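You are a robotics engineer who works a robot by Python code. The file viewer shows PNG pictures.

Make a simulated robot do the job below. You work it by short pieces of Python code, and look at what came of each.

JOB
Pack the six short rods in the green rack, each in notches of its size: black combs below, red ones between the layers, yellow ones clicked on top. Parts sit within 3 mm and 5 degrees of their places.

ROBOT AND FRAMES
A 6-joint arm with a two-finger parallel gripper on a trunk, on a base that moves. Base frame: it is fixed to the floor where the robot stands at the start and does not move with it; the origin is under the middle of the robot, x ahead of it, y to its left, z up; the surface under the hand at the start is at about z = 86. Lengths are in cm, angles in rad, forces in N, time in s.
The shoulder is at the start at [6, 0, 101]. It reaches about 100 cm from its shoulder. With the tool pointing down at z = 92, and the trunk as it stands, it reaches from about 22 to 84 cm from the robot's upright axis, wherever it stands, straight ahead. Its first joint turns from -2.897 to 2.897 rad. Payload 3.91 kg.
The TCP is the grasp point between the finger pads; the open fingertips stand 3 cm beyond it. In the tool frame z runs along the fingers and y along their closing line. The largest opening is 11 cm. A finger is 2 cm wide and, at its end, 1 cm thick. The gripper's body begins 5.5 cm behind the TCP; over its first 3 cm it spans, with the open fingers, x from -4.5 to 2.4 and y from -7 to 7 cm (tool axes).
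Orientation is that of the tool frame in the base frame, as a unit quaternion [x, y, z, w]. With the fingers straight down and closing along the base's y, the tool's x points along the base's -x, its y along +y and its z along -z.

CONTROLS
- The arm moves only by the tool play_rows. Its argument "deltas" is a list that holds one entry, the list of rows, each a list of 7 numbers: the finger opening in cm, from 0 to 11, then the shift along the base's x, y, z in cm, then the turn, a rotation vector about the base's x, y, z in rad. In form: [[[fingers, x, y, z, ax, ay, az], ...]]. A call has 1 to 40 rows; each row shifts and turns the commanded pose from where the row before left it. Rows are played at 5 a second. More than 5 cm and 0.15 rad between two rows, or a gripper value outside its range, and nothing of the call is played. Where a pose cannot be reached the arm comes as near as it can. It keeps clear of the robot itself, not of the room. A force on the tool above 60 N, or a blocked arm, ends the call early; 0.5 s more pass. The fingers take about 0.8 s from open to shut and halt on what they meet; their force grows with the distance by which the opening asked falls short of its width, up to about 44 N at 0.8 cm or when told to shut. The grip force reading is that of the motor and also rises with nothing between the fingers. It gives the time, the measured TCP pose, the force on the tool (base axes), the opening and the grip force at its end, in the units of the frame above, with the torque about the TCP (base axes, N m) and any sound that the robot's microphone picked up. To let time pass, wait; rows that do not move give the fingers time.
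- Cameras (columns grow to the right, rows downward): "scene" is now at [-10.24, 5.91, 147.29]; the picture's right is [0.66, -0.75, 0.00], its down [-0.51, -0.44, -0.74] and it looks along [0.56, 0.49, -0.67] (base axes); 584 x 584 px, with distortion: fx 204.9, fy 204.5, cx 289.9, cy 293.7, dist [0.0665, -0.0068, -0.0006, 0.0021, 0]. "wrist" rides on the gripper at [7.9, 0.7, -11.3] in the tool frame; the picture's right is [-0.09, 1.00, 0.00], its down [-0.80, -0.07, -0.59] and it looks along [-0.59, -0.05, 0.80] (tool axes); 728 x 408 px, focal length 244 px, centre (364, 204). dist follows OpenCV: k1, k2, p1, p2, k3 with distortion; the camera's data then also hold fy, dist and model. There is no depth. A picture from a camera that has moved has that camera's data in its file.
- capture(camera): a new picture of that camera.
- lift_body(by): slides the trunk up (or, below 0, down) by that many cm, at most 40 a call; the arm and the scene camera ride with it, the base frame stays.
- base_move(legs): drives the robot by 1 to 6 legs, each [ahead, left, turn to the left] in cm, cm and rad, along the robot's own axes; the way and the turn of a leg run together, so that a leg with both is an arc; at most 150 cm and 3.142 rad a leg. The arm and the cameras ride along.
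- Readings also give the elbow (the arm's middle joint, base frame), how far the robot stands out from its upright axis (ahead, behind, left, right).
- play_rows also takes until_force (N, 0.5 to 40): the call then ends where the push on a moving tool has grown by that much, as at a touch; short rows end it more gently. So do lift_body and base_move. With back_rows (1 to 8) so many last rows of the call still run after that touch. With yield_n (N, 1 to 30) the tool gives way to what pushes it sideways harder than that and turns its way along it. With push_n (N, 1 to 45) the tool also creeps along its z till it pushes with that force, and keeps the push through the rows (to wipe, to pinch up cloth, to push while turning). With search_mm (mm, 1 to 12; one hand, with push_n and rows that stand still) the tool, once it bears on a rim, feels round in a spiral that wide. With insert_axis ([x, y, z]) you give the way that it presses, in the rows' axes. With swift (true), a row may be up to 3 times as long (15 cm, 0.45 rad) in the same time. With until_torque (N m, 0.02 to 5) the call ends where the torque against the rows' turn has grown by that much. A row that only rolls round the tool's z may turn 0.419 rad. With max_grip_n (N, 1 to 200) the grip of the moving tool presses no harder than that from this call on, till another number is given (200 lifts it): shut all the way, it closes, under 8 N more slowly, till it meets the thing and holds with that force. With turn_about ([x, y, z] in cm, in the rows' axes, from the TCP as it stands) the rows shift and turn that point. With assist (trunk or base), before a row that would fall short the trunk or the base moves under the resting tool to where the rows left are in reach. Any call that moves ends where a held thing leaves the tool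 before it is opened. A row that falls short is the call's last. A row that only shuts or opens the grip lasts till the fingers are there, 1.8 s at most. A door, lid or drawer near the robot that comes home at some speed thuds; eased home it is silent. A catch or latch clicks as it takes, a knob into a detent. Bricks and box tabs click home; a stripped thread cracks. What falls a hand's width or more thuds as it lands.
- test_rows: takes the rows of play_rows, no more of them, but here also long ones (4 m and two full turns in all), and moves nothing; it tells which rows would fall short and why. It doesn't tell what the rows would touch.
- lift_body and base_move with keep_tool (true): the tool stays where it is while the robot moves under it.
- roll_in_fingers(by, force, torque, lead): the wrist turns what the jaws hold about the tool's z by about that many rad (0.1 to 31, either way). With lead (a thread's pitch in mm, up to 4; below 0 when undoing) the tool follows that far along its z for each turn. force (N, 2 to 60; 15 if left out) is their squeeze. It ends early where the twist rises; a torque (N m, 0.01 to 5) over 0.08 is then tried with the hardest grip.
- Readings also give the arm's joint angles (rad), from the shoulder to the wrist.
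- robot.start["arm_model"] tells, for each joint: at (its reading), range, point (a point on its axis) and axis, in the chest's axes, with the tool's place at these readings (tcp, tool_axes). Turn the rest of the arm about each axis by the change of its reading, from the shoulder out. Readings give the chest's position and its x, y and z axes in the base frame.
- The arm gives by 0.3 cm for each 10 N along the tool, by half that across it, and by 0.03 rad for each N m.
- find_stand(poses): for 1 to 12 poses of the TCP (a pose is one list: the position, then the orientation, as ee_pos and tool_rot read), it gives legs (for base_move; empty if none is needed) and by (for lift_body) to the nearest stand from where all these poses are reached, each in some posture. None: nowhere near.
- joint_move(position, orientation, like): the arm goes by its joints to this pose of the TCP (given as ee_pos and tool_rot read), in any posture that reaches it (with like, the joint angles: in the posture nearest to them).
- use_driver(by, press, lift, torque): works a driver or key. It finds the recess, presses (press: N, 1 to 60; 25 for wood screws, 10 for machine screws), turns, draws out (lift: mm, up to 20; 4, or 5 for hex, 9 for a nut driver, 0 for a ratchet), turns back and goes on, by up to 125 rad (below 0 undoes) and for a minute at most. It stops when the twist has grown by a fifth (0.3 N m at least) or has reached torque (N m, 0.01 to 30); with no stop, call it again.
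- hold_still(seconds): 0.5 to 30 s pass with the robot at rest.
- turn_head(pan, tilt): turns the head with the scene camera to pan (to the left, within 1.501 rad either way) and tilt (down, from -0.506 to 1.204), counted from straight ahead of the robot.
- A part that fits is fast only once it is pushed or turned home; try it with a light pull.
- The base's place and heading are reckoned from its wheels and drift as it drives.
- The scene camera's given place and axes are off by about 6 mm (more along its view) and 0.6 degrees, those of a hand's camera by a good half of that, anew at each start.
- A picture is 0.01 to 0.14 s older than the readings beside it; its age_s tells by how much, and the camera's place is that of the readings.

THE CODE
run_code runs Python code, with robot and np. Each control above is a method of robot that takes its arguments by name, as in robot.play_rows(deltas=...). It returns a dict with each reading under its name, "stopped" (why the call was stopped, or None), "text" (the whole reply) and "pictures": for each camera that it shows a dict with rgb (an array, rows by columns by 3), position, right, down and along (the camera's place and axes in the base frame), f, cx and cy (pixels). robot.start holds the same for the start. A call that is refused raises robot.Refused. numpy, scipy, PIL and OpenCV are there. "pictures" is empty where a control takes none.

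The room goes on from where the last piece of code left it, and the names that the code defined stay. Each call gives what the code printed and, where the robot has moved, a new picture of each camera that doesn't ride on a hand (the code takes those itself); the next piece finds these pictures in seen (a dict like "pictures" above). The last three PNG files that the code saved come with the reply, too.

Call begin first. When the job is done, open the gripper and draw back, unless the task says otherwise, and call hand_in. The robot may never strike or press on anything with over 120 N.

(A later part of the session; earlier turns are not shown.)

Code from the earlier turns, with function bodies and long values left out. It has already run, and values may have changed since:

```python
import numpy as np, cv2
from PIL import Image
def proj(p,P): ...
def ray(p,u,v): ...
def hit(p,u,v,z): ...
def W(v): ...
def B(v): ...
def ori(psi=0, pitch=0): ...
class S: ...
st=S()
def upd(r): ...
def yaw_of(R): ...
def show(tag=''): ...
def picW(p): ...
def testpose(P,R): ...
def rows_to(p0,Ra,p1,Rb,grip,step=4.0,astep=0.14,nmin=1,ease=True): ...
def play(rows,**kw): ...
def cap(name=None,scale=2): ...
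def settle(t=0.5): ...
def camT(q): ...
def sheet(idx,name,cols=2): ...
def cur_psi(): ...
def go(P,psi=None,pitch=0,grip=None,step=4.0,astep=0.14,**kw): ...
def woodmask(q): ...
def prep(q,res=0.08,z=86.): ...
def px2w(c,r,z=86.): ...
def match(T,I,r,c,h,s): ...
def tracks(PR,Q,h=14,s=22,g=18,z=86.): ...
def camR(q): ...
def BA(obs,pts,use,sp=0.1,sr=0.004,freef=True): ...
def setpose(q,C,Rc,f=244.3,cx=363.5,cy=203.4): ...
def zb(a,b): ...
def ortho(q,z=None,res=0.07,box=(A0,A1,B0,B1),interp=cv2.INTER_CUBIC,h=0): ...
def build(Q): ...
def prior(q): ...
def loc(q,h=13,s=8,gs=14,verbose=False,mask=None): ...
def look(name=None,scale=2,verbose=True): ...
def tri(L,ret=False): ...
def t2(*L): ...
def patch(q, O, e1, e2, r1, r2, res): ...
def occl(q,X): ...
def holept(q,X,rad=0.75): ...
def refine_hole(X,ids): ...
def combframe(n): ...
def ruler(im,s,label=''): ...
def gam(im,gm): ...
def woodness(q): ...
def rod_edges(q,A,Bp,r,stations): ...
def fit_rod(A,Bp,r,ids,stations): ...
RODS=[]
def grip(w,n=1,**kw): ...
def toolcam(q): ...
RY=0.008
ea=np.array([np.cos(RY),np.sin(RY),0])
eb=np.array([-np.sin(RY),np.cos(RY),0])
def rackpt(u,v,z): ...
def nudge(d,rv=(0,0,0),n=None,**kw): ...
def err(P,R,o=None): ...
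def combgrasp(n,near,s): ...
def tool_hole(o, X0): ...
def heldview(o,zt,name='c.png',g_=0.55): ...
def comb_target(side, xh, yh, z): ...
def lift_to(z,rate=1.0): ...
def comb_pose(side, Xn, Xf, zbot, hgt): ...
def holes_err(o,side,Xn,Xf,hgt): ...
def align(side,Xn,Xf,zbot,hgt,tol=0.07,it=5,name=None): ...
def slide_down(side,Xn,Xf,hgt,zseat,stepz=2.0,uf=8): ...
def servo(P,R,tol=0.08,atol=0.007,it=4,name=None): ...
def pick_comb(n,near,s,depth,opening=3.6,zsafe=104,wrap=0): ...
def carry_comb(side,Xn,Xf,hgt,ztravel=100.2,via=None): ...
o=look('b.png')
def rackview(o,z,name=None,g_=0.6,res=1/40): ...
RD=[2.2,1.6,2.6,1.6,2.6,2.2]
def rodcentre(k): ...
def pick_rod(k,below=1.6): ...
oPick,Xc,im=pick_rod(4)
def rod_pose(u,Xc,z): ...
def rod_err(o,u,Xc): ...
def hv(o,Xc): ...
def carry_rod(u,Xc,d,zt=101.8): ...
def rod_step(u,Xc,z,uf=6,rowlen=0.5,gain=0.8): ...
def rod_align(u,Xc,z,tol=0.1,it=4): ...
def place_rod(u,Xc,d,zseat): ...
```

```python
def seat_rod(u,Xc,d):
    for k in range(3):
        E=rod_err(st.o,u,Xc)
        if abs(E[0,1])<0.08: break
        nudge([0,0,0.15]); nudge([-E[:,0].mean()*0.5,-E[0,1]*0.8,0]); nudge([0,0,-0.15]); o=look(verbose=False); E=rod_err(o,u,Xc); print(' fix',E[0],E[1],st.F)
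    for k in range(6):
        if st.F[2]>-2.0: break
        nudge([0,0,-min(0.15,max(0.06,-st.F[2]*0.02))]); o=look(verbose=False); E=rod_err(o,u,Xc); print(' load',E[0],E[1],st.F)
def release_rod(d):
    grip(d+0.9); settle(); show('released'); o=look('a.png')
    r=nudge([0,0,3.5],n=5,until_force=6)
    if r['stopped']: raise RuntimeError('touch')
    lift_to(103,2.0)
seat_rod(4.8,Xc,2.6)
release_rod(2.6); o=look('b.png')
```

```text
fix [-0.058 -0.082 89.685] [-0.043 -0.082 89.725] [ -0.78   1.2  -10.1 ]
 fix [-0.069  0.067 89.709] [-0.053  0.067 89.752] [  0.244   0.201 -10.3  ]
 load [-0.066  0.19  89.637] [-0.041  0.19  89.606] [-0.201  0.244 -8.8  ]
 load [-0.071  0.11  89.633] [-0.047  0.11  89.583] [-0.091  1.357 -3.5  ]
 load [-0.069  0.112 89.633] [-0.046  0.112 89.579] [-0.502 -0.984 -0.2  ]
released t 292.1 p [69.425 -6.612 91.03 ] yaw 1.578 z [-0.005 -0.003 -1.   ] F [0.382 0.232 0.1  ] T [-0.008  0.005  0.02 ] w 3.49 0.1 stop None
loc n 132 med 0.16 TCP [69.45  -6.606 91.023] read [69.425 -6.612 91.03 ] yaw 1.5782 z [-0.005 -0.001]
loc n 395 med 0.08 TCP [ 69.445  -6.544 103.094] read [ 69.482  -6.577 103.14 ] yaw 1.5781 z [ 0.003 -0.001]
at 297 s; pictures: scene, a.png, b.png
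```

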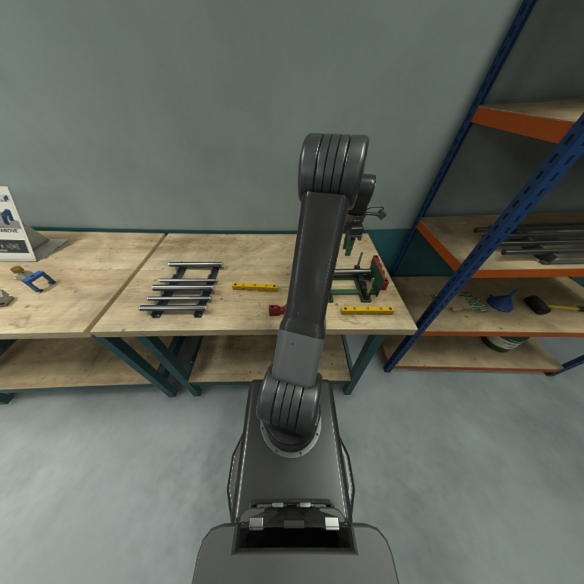

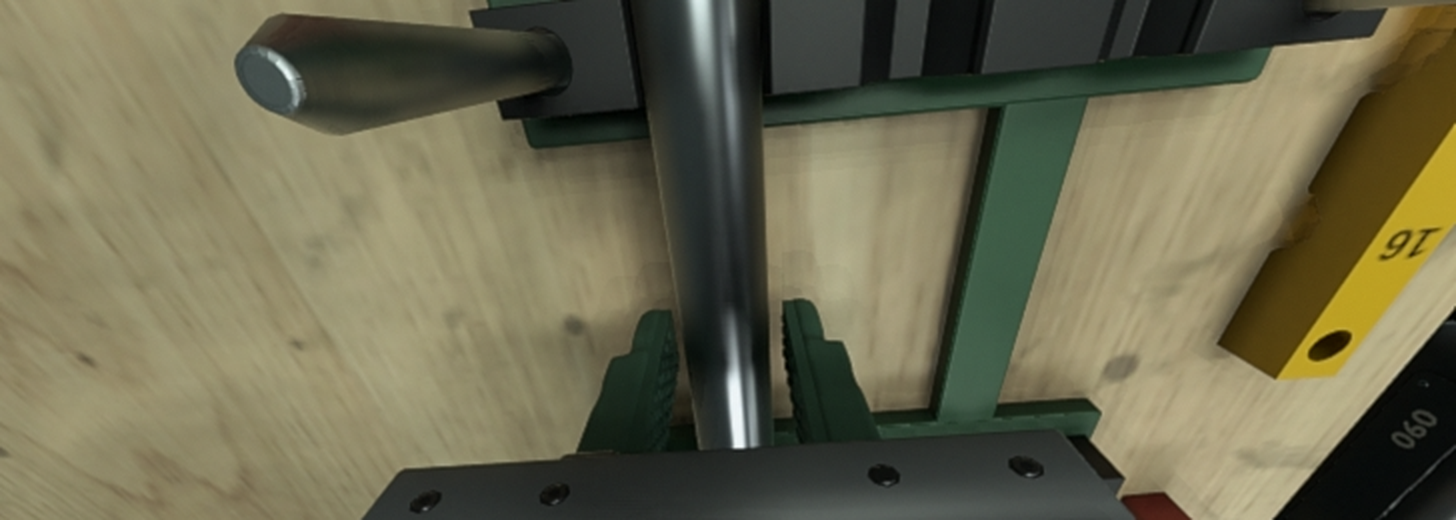

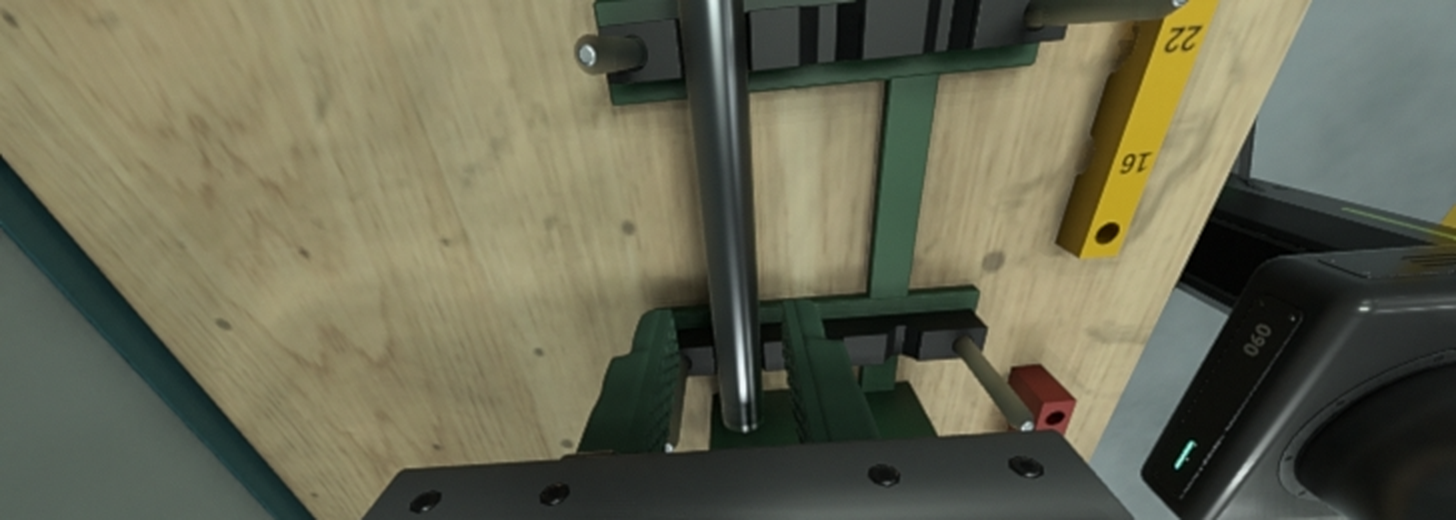

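```python
go([72,-7.4,108],0); o=look()
def endview(o,u,z,r_):
    Cn=rackpt(u,0,z); v=Cn-o['position']; v-=eb*(v@eb); dist=np.linalg.norm(v); nrm=np.cross(eb,v); nrm/=np.linalg.norm(nrm)
    ims=[]
    for rg in((-13.5,-10),(10,13.5)):
        # plane through the rod's line nearest to the camera
        im,s_,t_=patch(o,Cn-v/dist*r_,eb,nrm,rg,(-1.7,1.7),1/120); im=gam(im,0.7)
        im[::4,int(round((np.sign(rg[0])*12-rg[0])*120))]=[255,0,0]; ims.append(ruler(im,s_))
    return np.hstack(ims)
Image.fromarray(endview(o,4.8,89.6,1.3)).save('b.png')
go([68,20,105],np.pi/2)
oPick,Xc,im=pick_rod(5)
```

```text
loc n 736 med 0.07 TCP [ 72.008  -7.415 107.978] read [ 71.901  -7.521 108.   ] yaw 0.0000 z [-0.004 -0.003]
 servo n 184 d [-0.09  -0.184 -0.205] rv [-2.93   2.143 -1.541] F [-0.423  0.266  0.   ]
 servo n 180 d [ 0.016 -0.01  -0.052] rv [-3.866  2.356 -2.312] F [ 1.536 -0.376  0.2  ]
 servo n 135 d [ 0.021 -0.004 -0.052] rv [-3.031  2.449 -1.873] F [ 0.107  0.169 -0.7  ]
loc n 138 med 0.16 TCP [75.867 59.01  90.039] read [75.855 59.015 90.02 ] yaw 1.5781 z [0.001 0.002]
gripped t 313.1 p [75.855 59.015 90.02 ] yaw 1.578 z [ 0.001  0.003 -1.   ] F [-0.57   0.596 -0.1  ] T [ 0.019  0.012 -0.02 ] w 2.14 43.8 stop None
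rod centre in tool [-0.    -0.024  1.422]
 t 315.4 p [75.786 58.905 90.78 ] yaw 1.578 z [-0.002  0.003 -1.   ] F [-0.226 -0.921 -6.   ] T [0.016 0.025 0.03 ] w 2.14 43.8 stop None
loc n 153 med 0.15 TCP [75.863 58.982 90.828] read [75.786 58.905 90.78 ] yaw 1.5787 z [0.001 0.004]
 t 317.8 p [75.897 58.8   91.96 ] yaw 1.578 z [ 0.001  0.003 -1.   ] F [-0.837  0.172 -7.7  ] T [-0.014 -0.003 -0.04 ] w 2.14 43.9 stop None
loc n 166 med 0.15 TCP [75.933 58.965 92.035] read [75.897 58.8   91.96 ] yaw 1.5769 z [0.001 0.001]
at 318 s; pictures: scene, b.png, a.png
```

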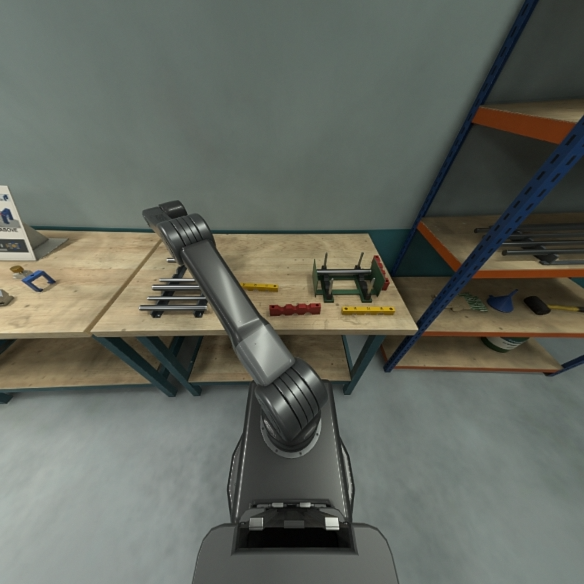

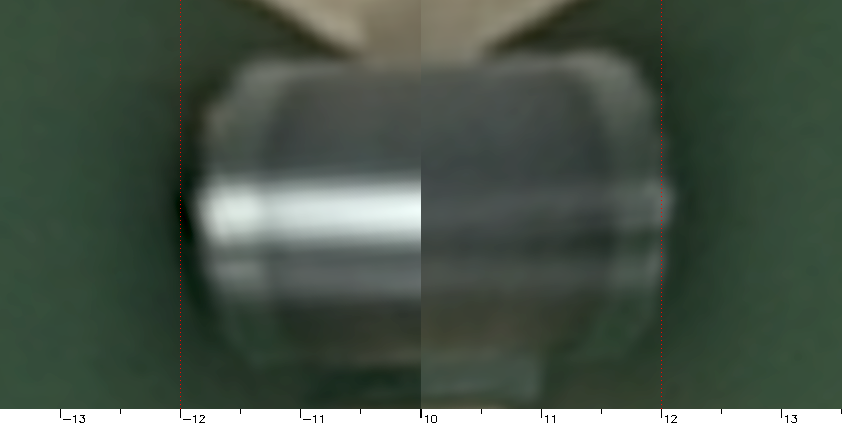

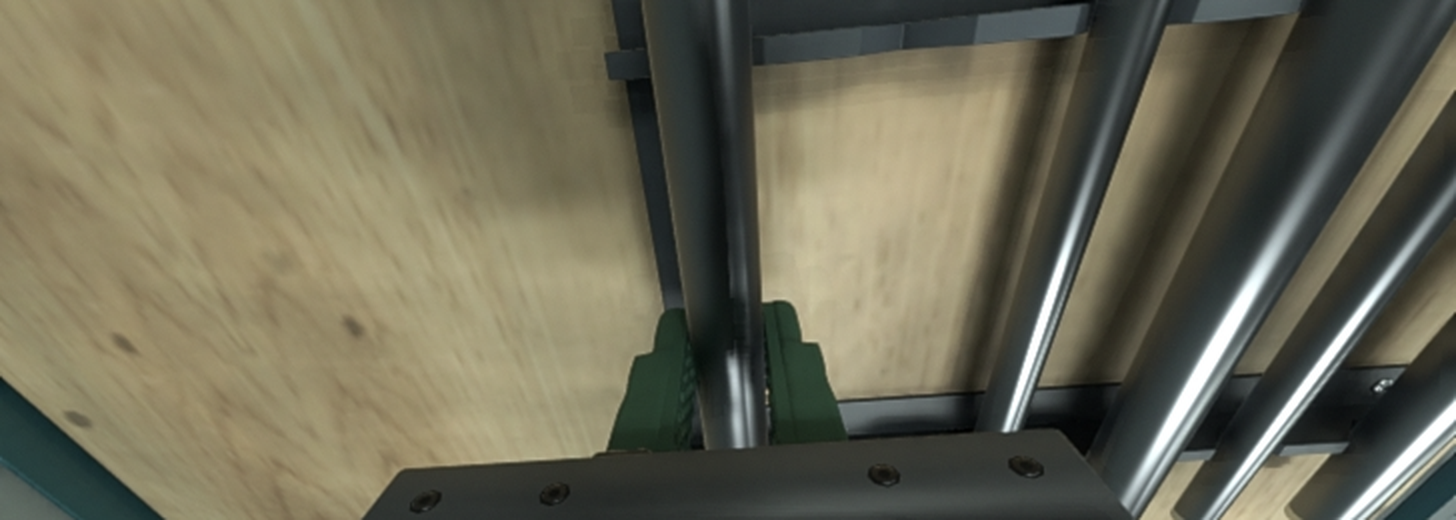

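```python
carry_rod(0,Xc,2.2)
```

```text
t 319.8 p [75.802 58.931 95.14 ] yaw 1.578 z [-0.002  0.003 -1.   ] F [ 0.997  0.081 -7.5  ] T [ 0.015 -0.033  0.01 ] w 2.14 44.0 stop None
loc n 284 med 0.10 TCP [ 75.941  59.066 103.04 ] read [ 75.968  58.968 103.04 ] yaw 1.5775 z [0.    0.001]
loc n 416 med 0.08 TCP [ 64.75   -6.748 103.498] read [ 64.699  -6.779 103.48 ] yaw 1.5785 z [ 0.009 -0.002]
 t 331.3 p [ 64.699  -6.779 103.48 ] yaw 1.581 z [ 0.009 -0.004 -1.   ] F [-0.16  -0.254 -6.6  ] T [ 0.02  -0.024  0.   ] w 2.14 43.9 stop None
[[  0.044   0.079 102.102]
 [  0.05    0.079 102.051]]
at 331 s; pictures: scene, a.png, c.png
```

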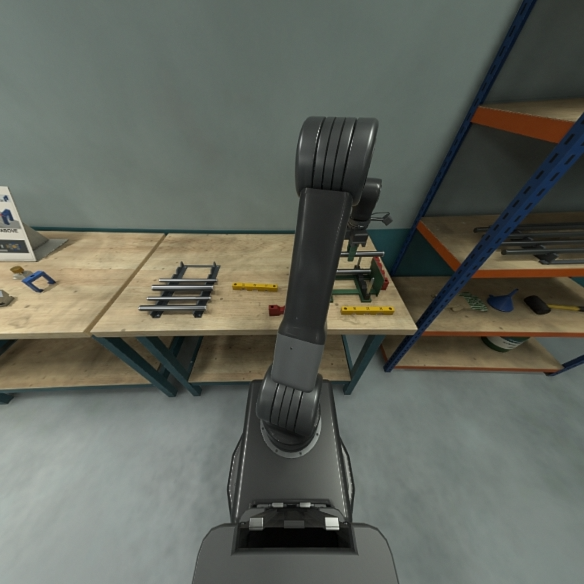

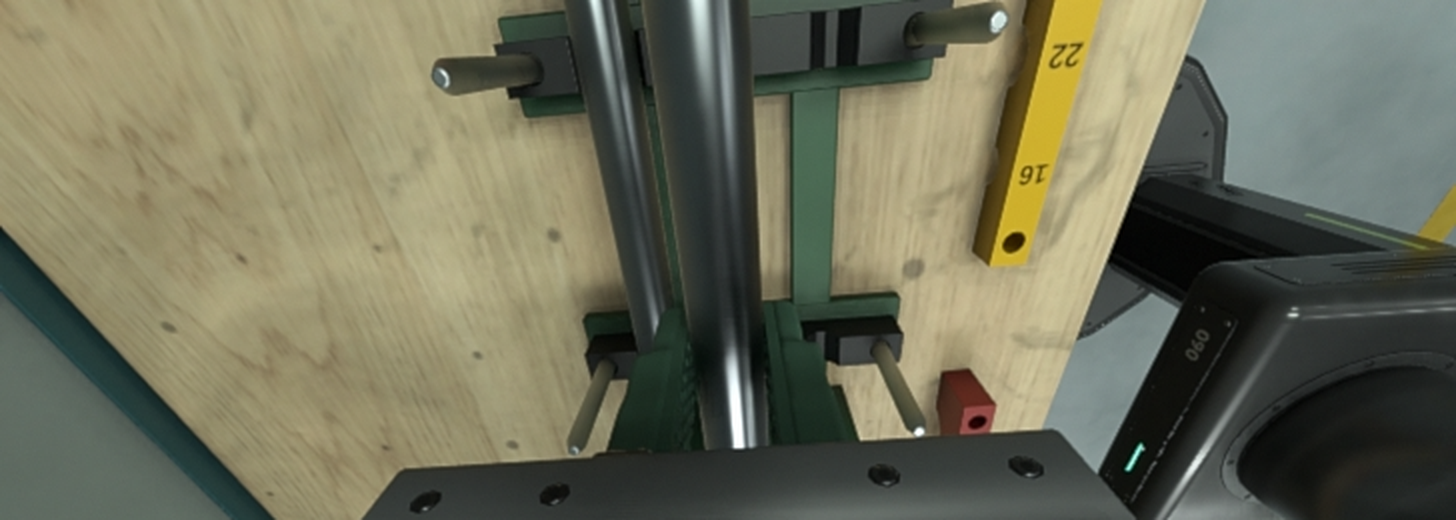

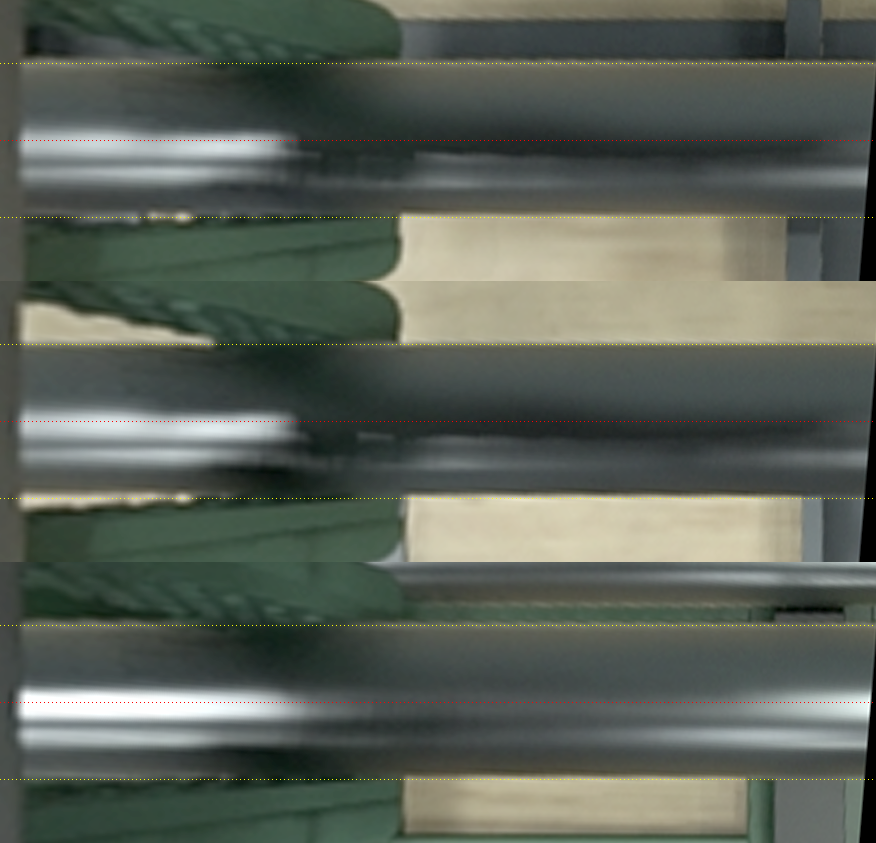

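```python
def seat_rod(u,Xc,d):
    for k in range(3):
        E=rod_err(st.o,u,Xc)
        if abs(E[0,1])<0.12: break
        nudge([0,0,0.15]); nudge([-E[:,0].mean()*0.5,-E[0,1]*0.6,0]); nudge([0,0,-0.2]); o=look(verbose=False); E=rod_err(o,u,Xc); print(' fix',E[0],E[1],st.F)
    for k in range(6):
        if st.F[2]>-1.5: break
        nudge([0,0,-min(0.15,max(0.07,-st.F[2]*0.02))]); o=look(verbose=False); E=rod_err(o,u,Xc); print(' load',E[0],E[1],st.F)
    return rod_err(st.o,u,Xc)
s_=place_rod(0,Xc,2.2,89.6); E=seat_rod(0,Xc,2.2); look('a.png')
if s_ and abs(E[:,2].mean()-89.6)<0.15 and abs(E[0,1])<0.16:
    release_rod(2.2); o=look('b.png')
```

```text
n 303 ends [-0.074  0.186 96.916] [-0.07   0.186 96.867] F [ 0.081 -0.997 -7.1  ] T [-0.014 -0.003  0.01 ]
 n 301 ends [-0.058  0.003 96.897] [-0.052  0.003 96.871] F [ 0.414  0.094 -7.   ] T [ 0.009 -0.041 -0.01 ]
 n 213 ends [-0.018 -0.1   93.634] [-0.014 -0.1   93.612] F [-0.677  0.426 -7.5  ] T [-0.003  0.014  0.03 ]
 n 147 ends [ 0.021 -0.061 90.962] [ 0.026 -0.061 90.931] F [-0.179  0.467 -6.5  ] T [ 0.012 -0.019  0.01 ]
 n 121 ends [-0.006  0.021 90.108] [-0.006  0.021 90.084] F [-0.276 -0.063 -6.7  ] T [ 0.011  0.017 -0.01 ]
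STOPPED stopped in row 8: the force on the tool changed by as much as was asked; the commanded pose now lies on the row's line, as far along as the tool got
 n 112 ends [ 0.008 -0.017 89.641] [-0.023 -0.017 89.661] F [-1.652  0.567 -5.8  ] T [0.046 0.054 0.01 ]
 load [-0.054  0.    89.582] [-0.037  0.    89.63 ] [-1.605 -1.235 -2.9  ]
 load [-0.058  0.018 89.582] [-0.035  0.018 89.628] [-1.304 -0.006 -2.3  ]
 load [-0.053  0.03  89.597] [-0.03   0.03  89.612] [-4.043 -1.354  1.4  ]
loc n 114 med 0.15 TCP [64.68  -6.796 91.025] read [64.637 -6.764 91.09 ] yaw 1.5777 z [-0.003 -0.   ]
released t 349.0 p [64.721 -6.782 90.98 ] yaw 1.578 z [-0.003 -0.002 -1.   ] F [-0.395 -0.815  0.4  ] T [ 0.006 -0.028 -0.02 ] w 3.14 0.1 stop None
loc n 116 med 0.15 TCP [64.667 -6.802 91.003] read [64.721 -6.782 90.98 ] yaw 1.5777 z [-0.003 -0.001]
loc n 402 med 0.09 TCP [ 64.716  -6.791 102.85 ] read [ 64.684  -6.841 102.85 ] yaw 1.5775 z [-0.003 -0.   ]
at 354 s; pictures: scene, a.png, b.png
```

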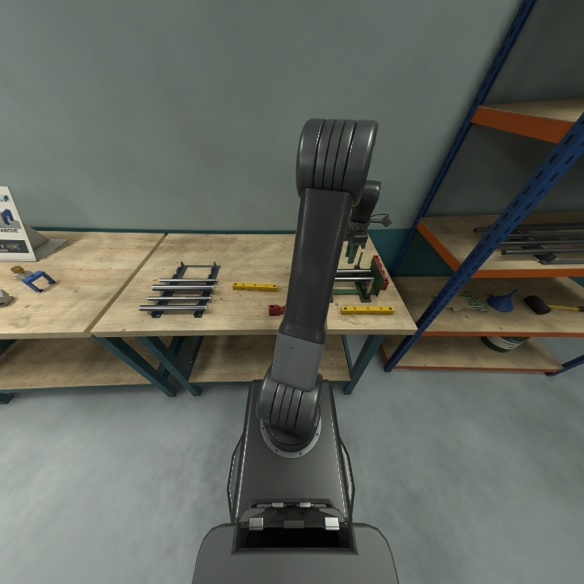

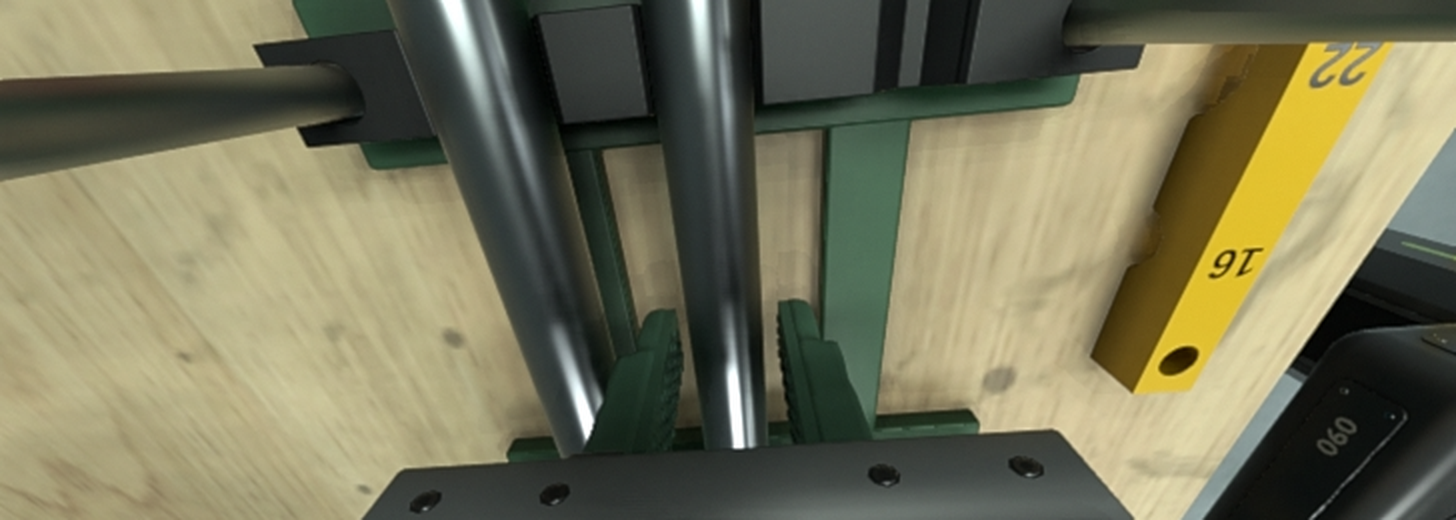

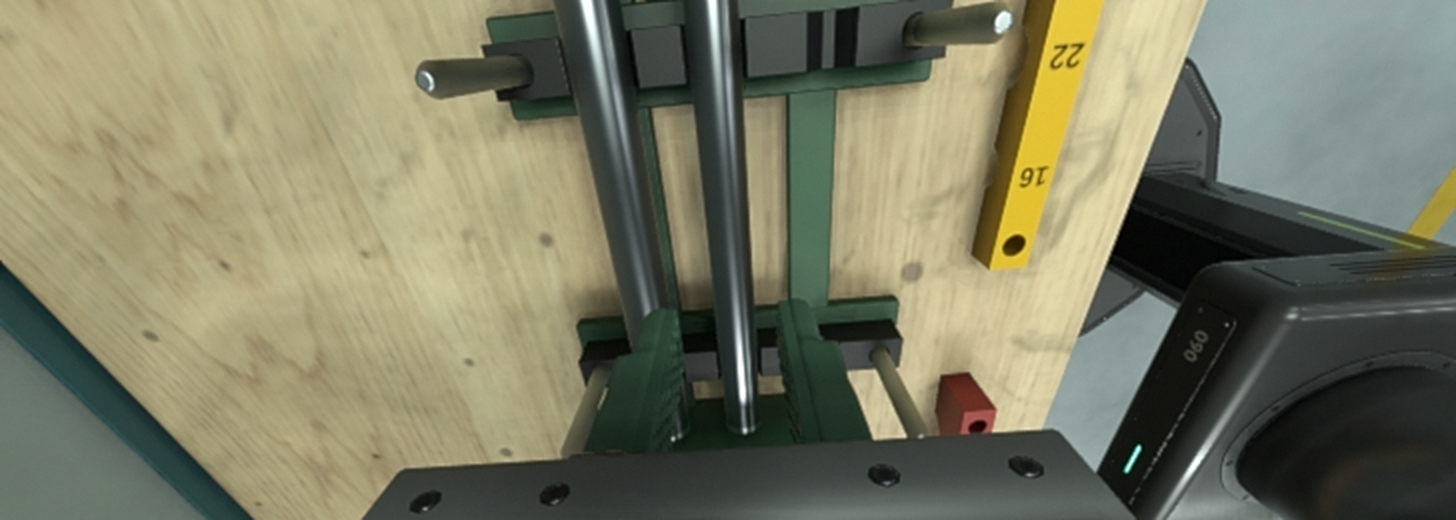

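```python
oPick,Xc,im=pick_rod(3)
assert 1.4<st.r['grip_width']<1.7
carry_rod(-4.8,Xc,1.6)
```

```text
servo n 145 d [-0.072  0.281 -0.206] rv [-1.004  1.921  7.429] F [-0.201  0.244 -0.4  ]
 servo n 139 d [-0.068  0.081 -0.106] rv [ 0.011  0.746 -0.985] F [-0.868  0.31  -0.1  ]
 servo n 60 d [ 0.073  0.146 -0.146] rv [ 0.549  0.81  -1.299] F [-0.454  0.404  0.1  ]
 servo n 57 d [ 0.03  -0.01   0.009] rv [ 1.088  0.958 -0.965] F [ 0.711  0.379 -0.6  ]
loc n 56 med 0.12 TCP [65.486 58.924 89.539] read [65.484 58.834 89.41 ] yaw 1.5787 z [ 0.    -0.001]
gripped t 365.7 p [65.484 58.834 89.41 ] yaw 1.576 z [ 0.001 -0.002 -1.   ] F [0.912 0.135 0.3  ] T [ 0.006 -0.028  0.   ] w 1.52 43.5 stop None
rod centre in tool [-0.034 -0.021  1.382]
 t 368.0 p [65.458 58.981 90.24 ] yaw 1.576 z [ 0.001 -0.002 -1.   ] F [-0.646  0.288 -4.1  ] T [0.005 0.008 0.   ] w 1.52 43.5 stop None
loc n 72 med 0.13 TCP [65.543 59.029 90.288] read [65.458 58.981 90.24 ] yaw 1.5771 z [-0.    -0.001]
 t 370.4 p [65.433 58.866 91.38 ] yaw 1.576 z [ 0.001 -0.002 -1.   ] F [ 0.182  0.476 -3.8  ] T [-0.024 -0.02  -0.01 ] w 1.52 44.2 stop None
loc n 97 med 0.10 TCP [65.51  58.941 91.434] read [65.433 58.866 91.38 ] yaw 1.5778 z [ 0.    -0.001]
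 t 372.8 p [65.499 58.99  95.06 ] yaw 1.576 z [ 0.001 -0.002 -1.   ] F [ 0.169 -0.107 -2.5  ] T [-0.033 -0.015 -0.02 ] w 1.52 43.6 stop None
loc n 348 med 0.09 TCP [ 65.514  59.044 103.162] read [ 65.43   58.974 103.12 ] yaw 1.5771 z [-0.001 -0.001]
loc n 386 med 0.08 TCP [ 60.064  -6.946 103.332] read [ 59.956  -7.066 103.22 ] yaw 1.5771 z [-0.001  0.001]
 t 384.3 p [ 59.956  -7.066 103.22 ] yaw 1.576 z [-0.003  0.001 -1.   ] F [ 0.295 -0.658 -4.2  ] T [-0.002 -0.022 -0.02 ] w 1.52 43.7 stop None
[[  0.123  -0.044 101.944]
 [  0.163  -0.044 101.957]]
at 384 s; pictures: scene, a.png, c.png
```

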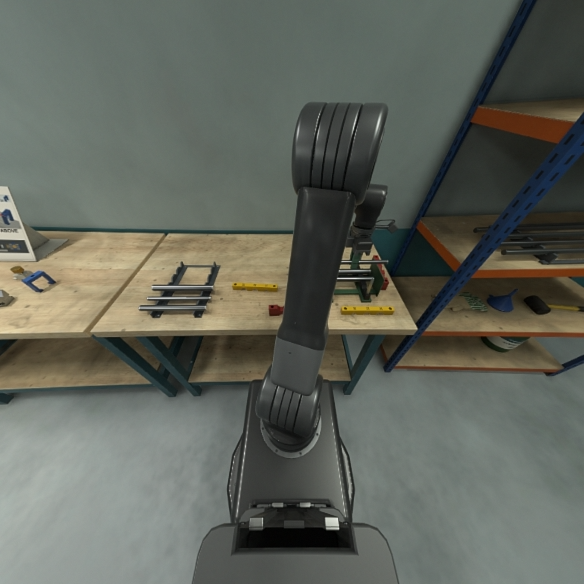

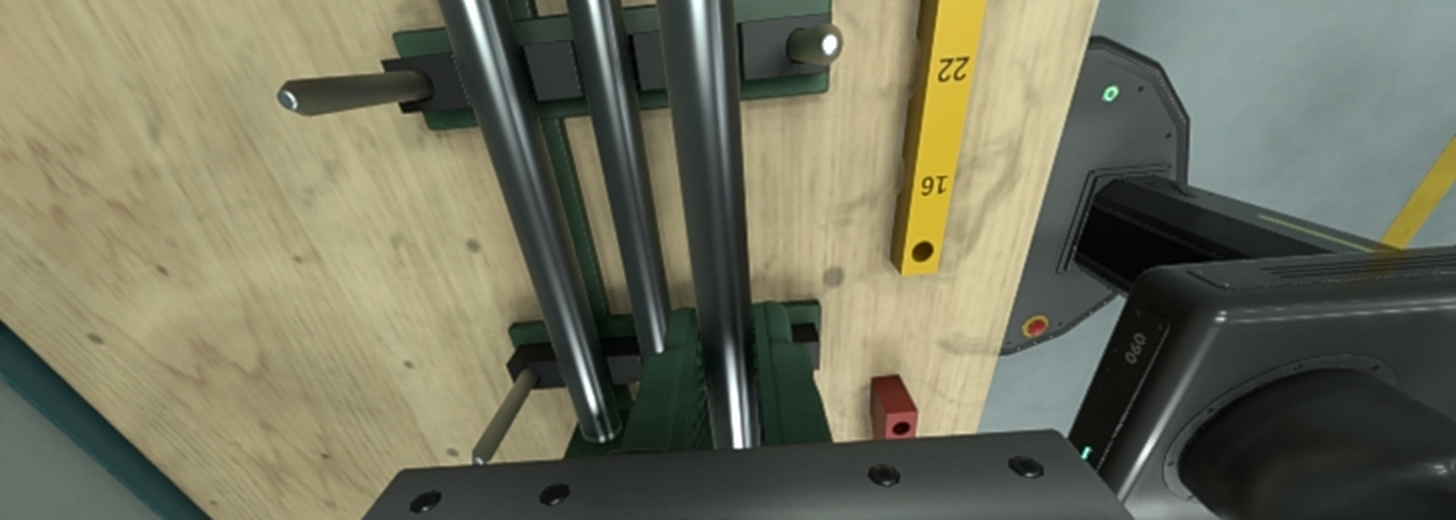

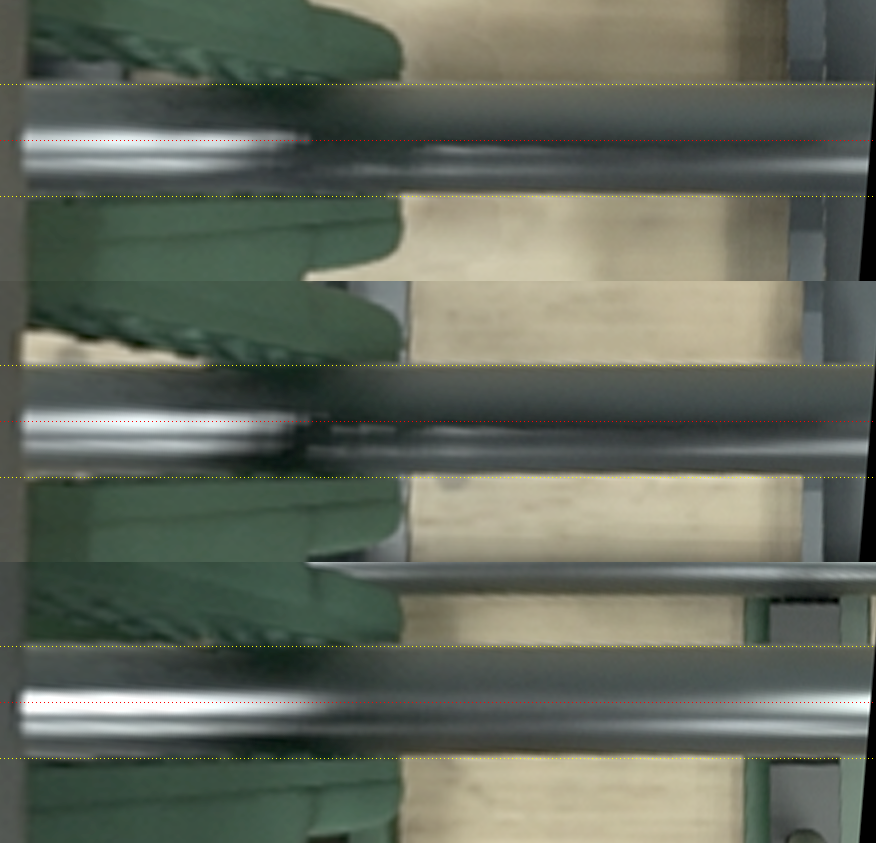

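```python
s_=place_rod(-4.8,Xc,1.6,89.6); E=seat_rod(-4.8,Xc,1.6); look('a.png')
if s_ and abs(E[:,2].mean()-89.6)<0.15 and abs(E[0,1])<0.16:
    release_rod(1.6); go([66,-7.4,109],0); o=look('a.png')
    Image.fromarray(np.vstack([endview(o,u,89.6,r_) for u,r_ in((-4.8,0.8),(0,1.1),(4.8,1.3))])).save('b.png')
```

```text
n 244 ends [-0.109  0.005 96.325] [-0.067  0.005 96.321] F [ 0.624 -0.511 -4.1  ] T [0.019 0.012 0.   ]
 n 262 ends [-0.006  0.034 96.626] [ 0.035  0.034 96.631] F [-0.467 -0.179 -3.3  ] T [0.014 0.003 0.02 ]
 n 164 ends [ 0.03  -0.042 93.607] [ 0.071 -0.042 93.623] F [ 0.072 -0.636 -4.1  ] T [0.041 0.009 0.06 ]
 n 112 ends [-0.002  0.022 90.797] [ 0.037  0.022 90.819] F [-0.11  -1.113 -3.5  ] T [-0.014 -0.003  0.01 ]
 n 99 ends [-0.011 -0.035 90.095] [ 0.027 -0.035 90.101] F [-0.624  0.511 -4.6  ] T [ 0.025 -0.016  0.01 ]
STOPPED stopped in row 6: the force on the tool changed by as much as was asked; the commanded pose now lies on the row's line, as far along as the tool got
 n 89 ends [-0.039 -0.027 89.649] [ 0.006 -0.027 89.647] F [ 0.317 -0.436 -3.   ] T [0.011 0.017 0.03 ]
 load [-0.012 -0.097 89.668] [ 0.045 -0.097 89.654] [-2.852 -0.213 -0.3  ]
loc n 88 med 0.10 TCP [59.933 -7.001 91.037] read [59.802 -6.993 91.06 ] yaw 1.5760 z [-0.001 -0.001]
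released t 399.5 p [59.811 -7.034 91.08 ] yaw 1.576 z [-0.003  0.001 -1.   ] F [ 1.304  0.006 -0.9  ] T [-0.019 -0.012  0.02 ] w 2.5 0.0 stop None
loc n 86 med 0.12 TCP [59.943 -7.043 91.057] read [59.803 -7.029 91.08 ] yaw 1.5760 z [-0.002  0.001]
loc n 580 med 0.07 TCP [ 66.033  -7.428 109.009] read [ 65.929  -7.471 109.08 ] yaw -0.0008 z [-0.003 -0.004]
at 407 s; pictures: scene, a.png, b.png
```

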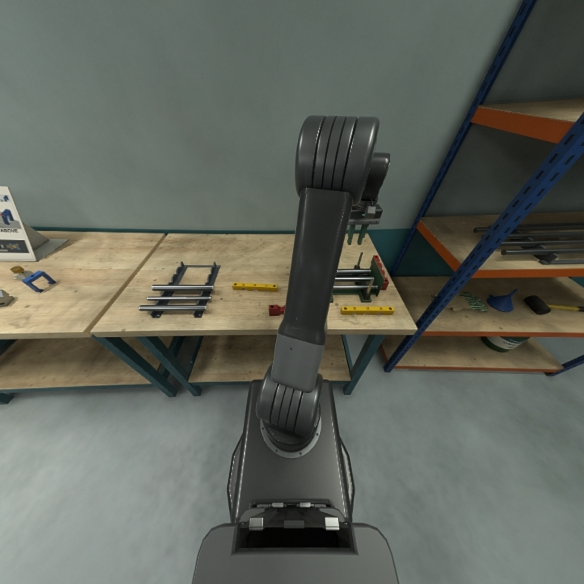

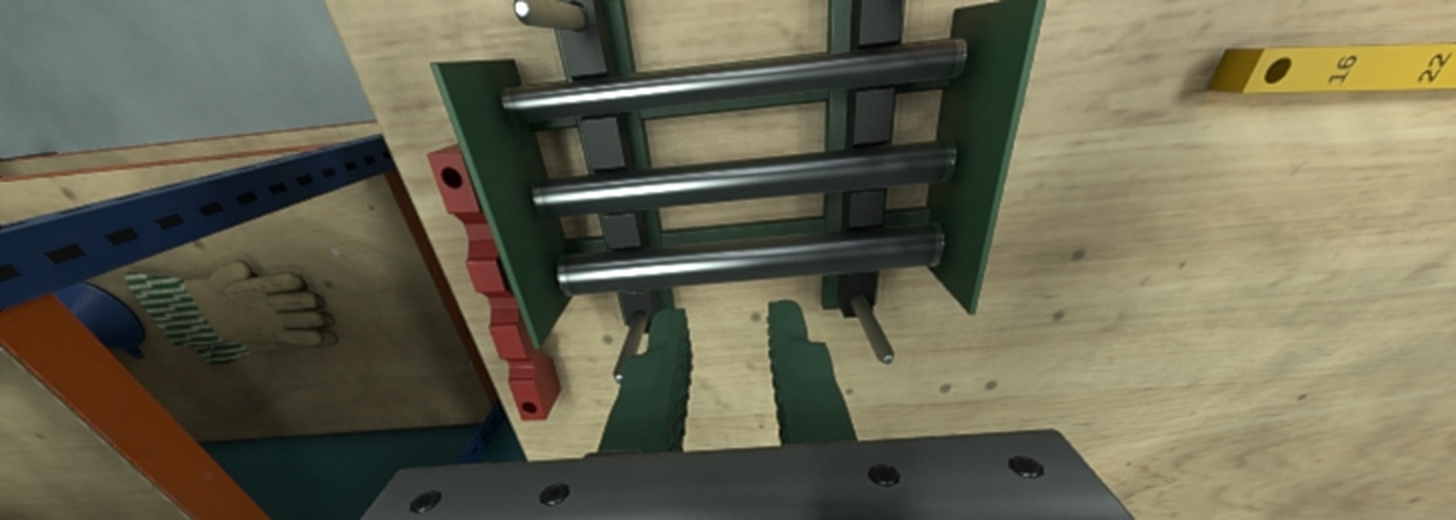

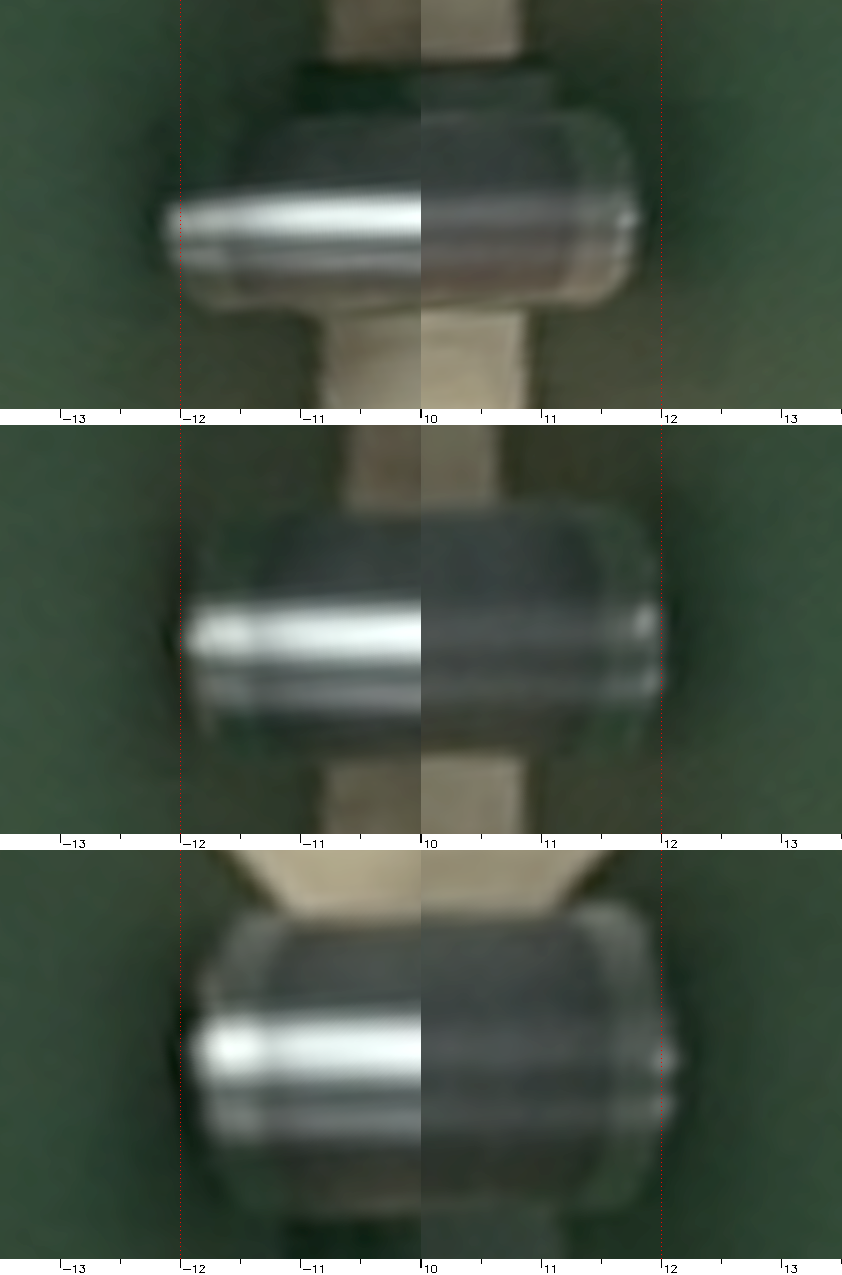

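```python
def recentre(u,d,z,off):
    Cn=rackpt(u,off,z); psi=np.pi/2+RY; Pg=rackpt(u,0,z+1.4)
    go([Pg[0],Pg[1],104],psi,grip=d+1.0); go(Pg+[0,0,3.6],psi,step=2.5)
    servo(Pg+[0,0,3.4],ori(psi),tol=0.1,atol=0.008,it=3)
    r=nudge([0,0,-3.4],n=5,until_force=6)
    if r['stopped']: raise RuntimeError('touch')
    servo(Pg,ori(psi),tol=0.1,atol=0.007,it=3)
    o0=st.o
    grip(0.0); o=look(); show('gripped')
    Xc=o['TR'].T@(Cn-o['TP']); Xc[1]=-0.02; print(Xc)
    nudge([0,0,0.35],n=2); look(verbose=False)
    rod_align(u,Xc,z+0.2,tol=0.06,it=5)
    return Xc
def settle_rod(u,Xc,z):
    for k in range(8):
        E=rod_err(st.o,u,Xc)
        if st.F[2]>-1.5 and E[:,2].mean()<z+0.1: break
        nudge([0,-0.3*E[0,1],-0.1]); o=look(verbose=False); E=rod_err(o,u,Xc); print(' load',E[0],E[1],st.F)
    return E
Xc=recentre(-4.8,1.6,89.6,-0.16); E=settle_rod(-4.8,Xc,89.6)
release_rod(1.6); go([66,-7.4,109],0); o=look('a.png')
Image.fromarray(np.vstack([endview(o,u,89.6,r_) for u,r_ in((-4.8,0.8),(0,1.1),(4.8,1.3))])).save('b.png')
```

```text
servo n 163 d [ 0.024 -0.058 -0.511] rv [ 1.995 -3.171  0.228] F [ 0.031 -0.138  0.2  ]
 servo n 151 d [-0.098  0.072 -0.005] rv [ 1.515 -3.382  0.177] F [0.119 0.752 0.3  ]
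 servo n 161 d [ 0.031 -0.068 -0.026] rv [1.094 4.475 0.299] F [-0.072  0.636 -0.4  ]
 servo n 94 d [-0.032 -0.16   0.086] rv [1.148 4.112 0.105] F [ 0.489  0.401 -0.3  ]
 servo n 90 d [ 0.063 -0.1    0.069] rv [1.027 4.031 0.007] F [0.129 0.392 0.1  ]
 servo n 88 d [-0.038  0.037 -0.101] rv [ 1.186 -5.696  0.176] F [ 0.426  0.677 -0.3  ]
loc n 91 med 0.13 TCP [59.916 -6.867 91.005] read [59.892 -6.943 91.13 ] yaw 1.5789 z [-0.008 -0.   ]
gripped t 419.9 p [59.892 -6.943 91.13 ] yaw 1.578 z [-0.007  0.001 -1.   ] F [-2.689  0.984  0.2  ] T [-0.09   0.045  0.05 ] w 1.55 44.1 stop None
[ 0.162 -0.02   1.404]
 n 94 ends [ 0.024 -0.049 89.867] [ 0.027 -0.049 89.894] F [ 0.364  0.953 -4.1  ] T [ 0.034 -0.021 -0.02 ]
 load [ 0.007 -0.088 89.77 ] [ 0.008 -0.088 89.801] [-0.953  0.364 -4.2  ]
 load [-0.005 -0.053 89.675] [-0.003 -0.053 89.697] [-0.859 -0.05  -3.8  ]
 load [-0.025 -0.015 89.595] [-0.032 -0.015 89.588] [-0.636 -0.072 -2.   ]
 load [-0.026 -0.011 89.594] [-0.037 -0.011 89.583] [-0.31  -0.868 -0.4  ]
released t 427.6 p [59.919 -6.712 90.9  ] yaw 1.578 z [ 0.001 -0.002 -1.   ] F [ 0.448  0.899 -0.1  ] T [ 0.045 -0.004 -0.01 ] w 2.54 0.1 stop None
loc n 90 med 0.12 TCP [59.897 -6.674 91.006] read [59.919 -6.712 90.9  ] yaw 1.5793 z [-0.  0.]
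loc n 587 med 0.07 TCP [ 65.843  -7.278 108.992] read [ 65.864  -7.312 109.04 ] yaw 0.0018 z [-0.003 -0.   ]
at 435 s; pictures: scene, a.png, b.png
```

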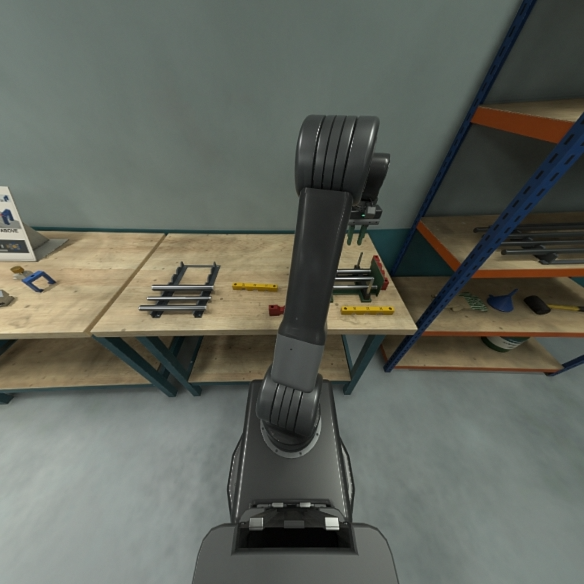

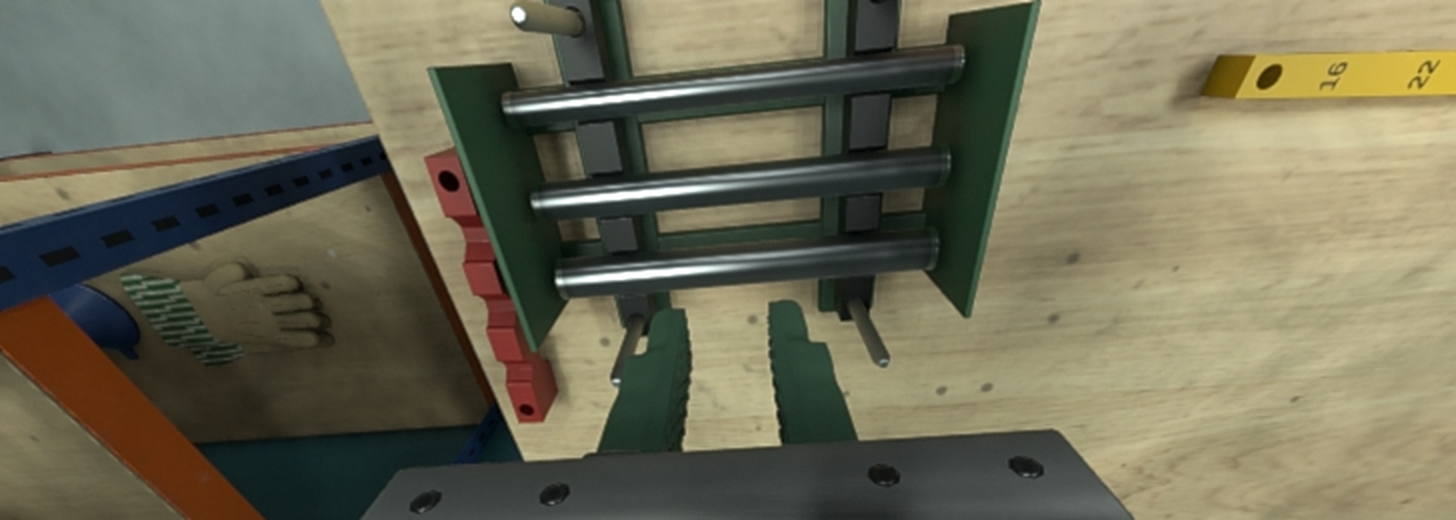

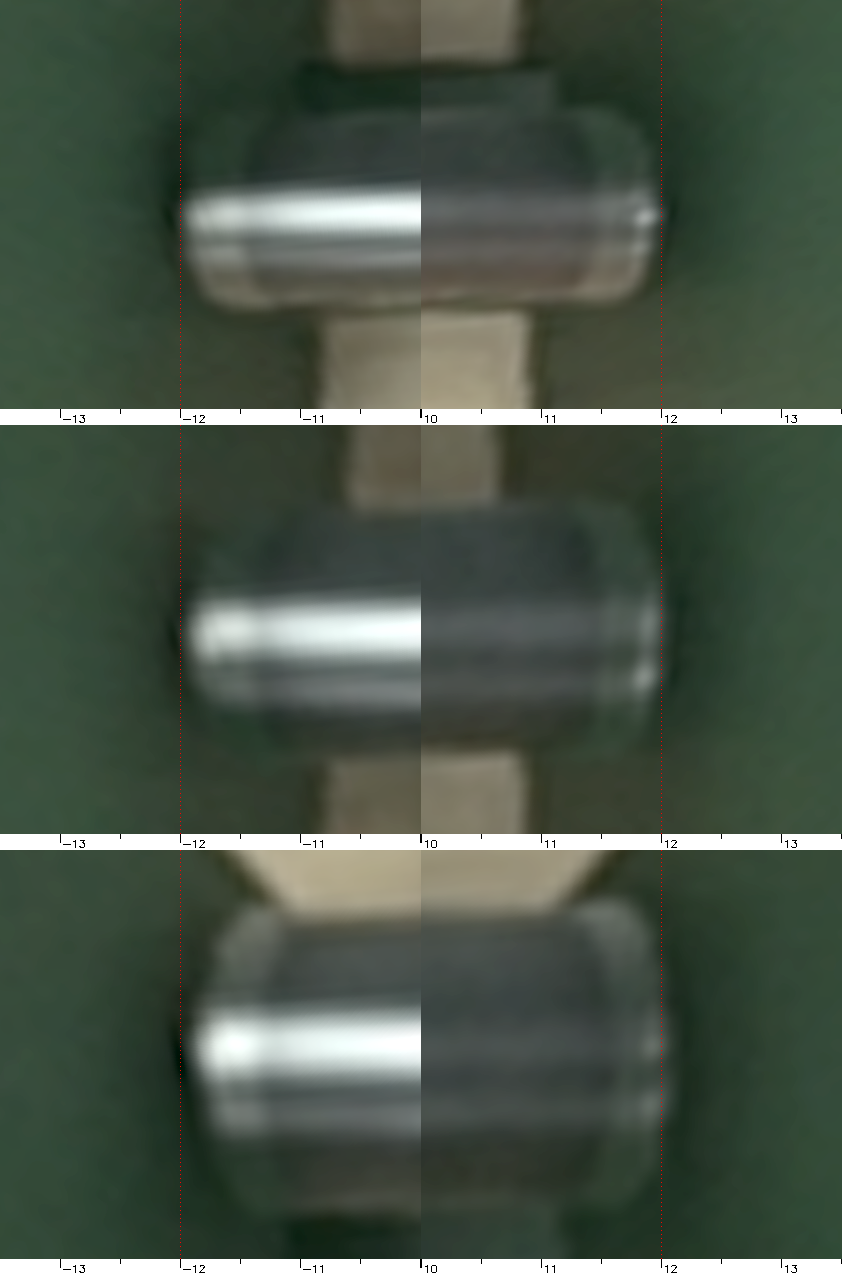

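```python
oPick,Xn,Xf=pick_comb('r1',1,0.8,2.8,zsafe=106)
```

```text
servo n 201 d [ 0.158  0.039 -0.272] rv [-6.103 -1.562 -4.323] F [ 0.031 -0.138  0.4  ]
 servo n 191 d [-0.076 -0.133  0.009] rv [ 3.227 -2.267 -4.554] F [-0.373 -0.592  0.   ]
 servo n 200 d [-0.099  0.014  0.001] rv [ 2.455 -1.757 -4.416] F [ 0.903  0.495 -0.7  ]
 servo n 110 d [-0.005 -0.069 -0.135] rv [ 2.845 -2.64  -4.219] F [ 0.68   0.517 -0.6  ]
loc n 127 med 0.21 TCP [49.365 15.108 90.51 ] read [49.25  15.003 90.54 ] yaw -1.5197 z [-0.003  0.003]
gripped t 446.6 p [49.25  15.003 90.54 ] yaw -1.520 z [-0.003  0.005 -1.   ] F [-0.116  0.191  0.1  ] T [0.   0.   0.04] w 1.99 43.7 stop None
holes in tool [ 7.423 -0.021  0.35 ] [-8.982  0.008  0.301]
 t 448.2 p [49.264 15.101 91.9  ] yaw -1.520 z [-0.003  0.005 -1.   ] F [-0.711 -0.379 -1.3  ] T [0.005 0.008 0.01 ] w 1.99 44.1 stop None
loc n 147 med 0.22 TCP [49.381 15.13  91.942] read [49.264 15.101 91.9  ] yaw -1.5192 z [-0.003  0.003]
at 449 s; pictures: scene, a.png, c.png
```

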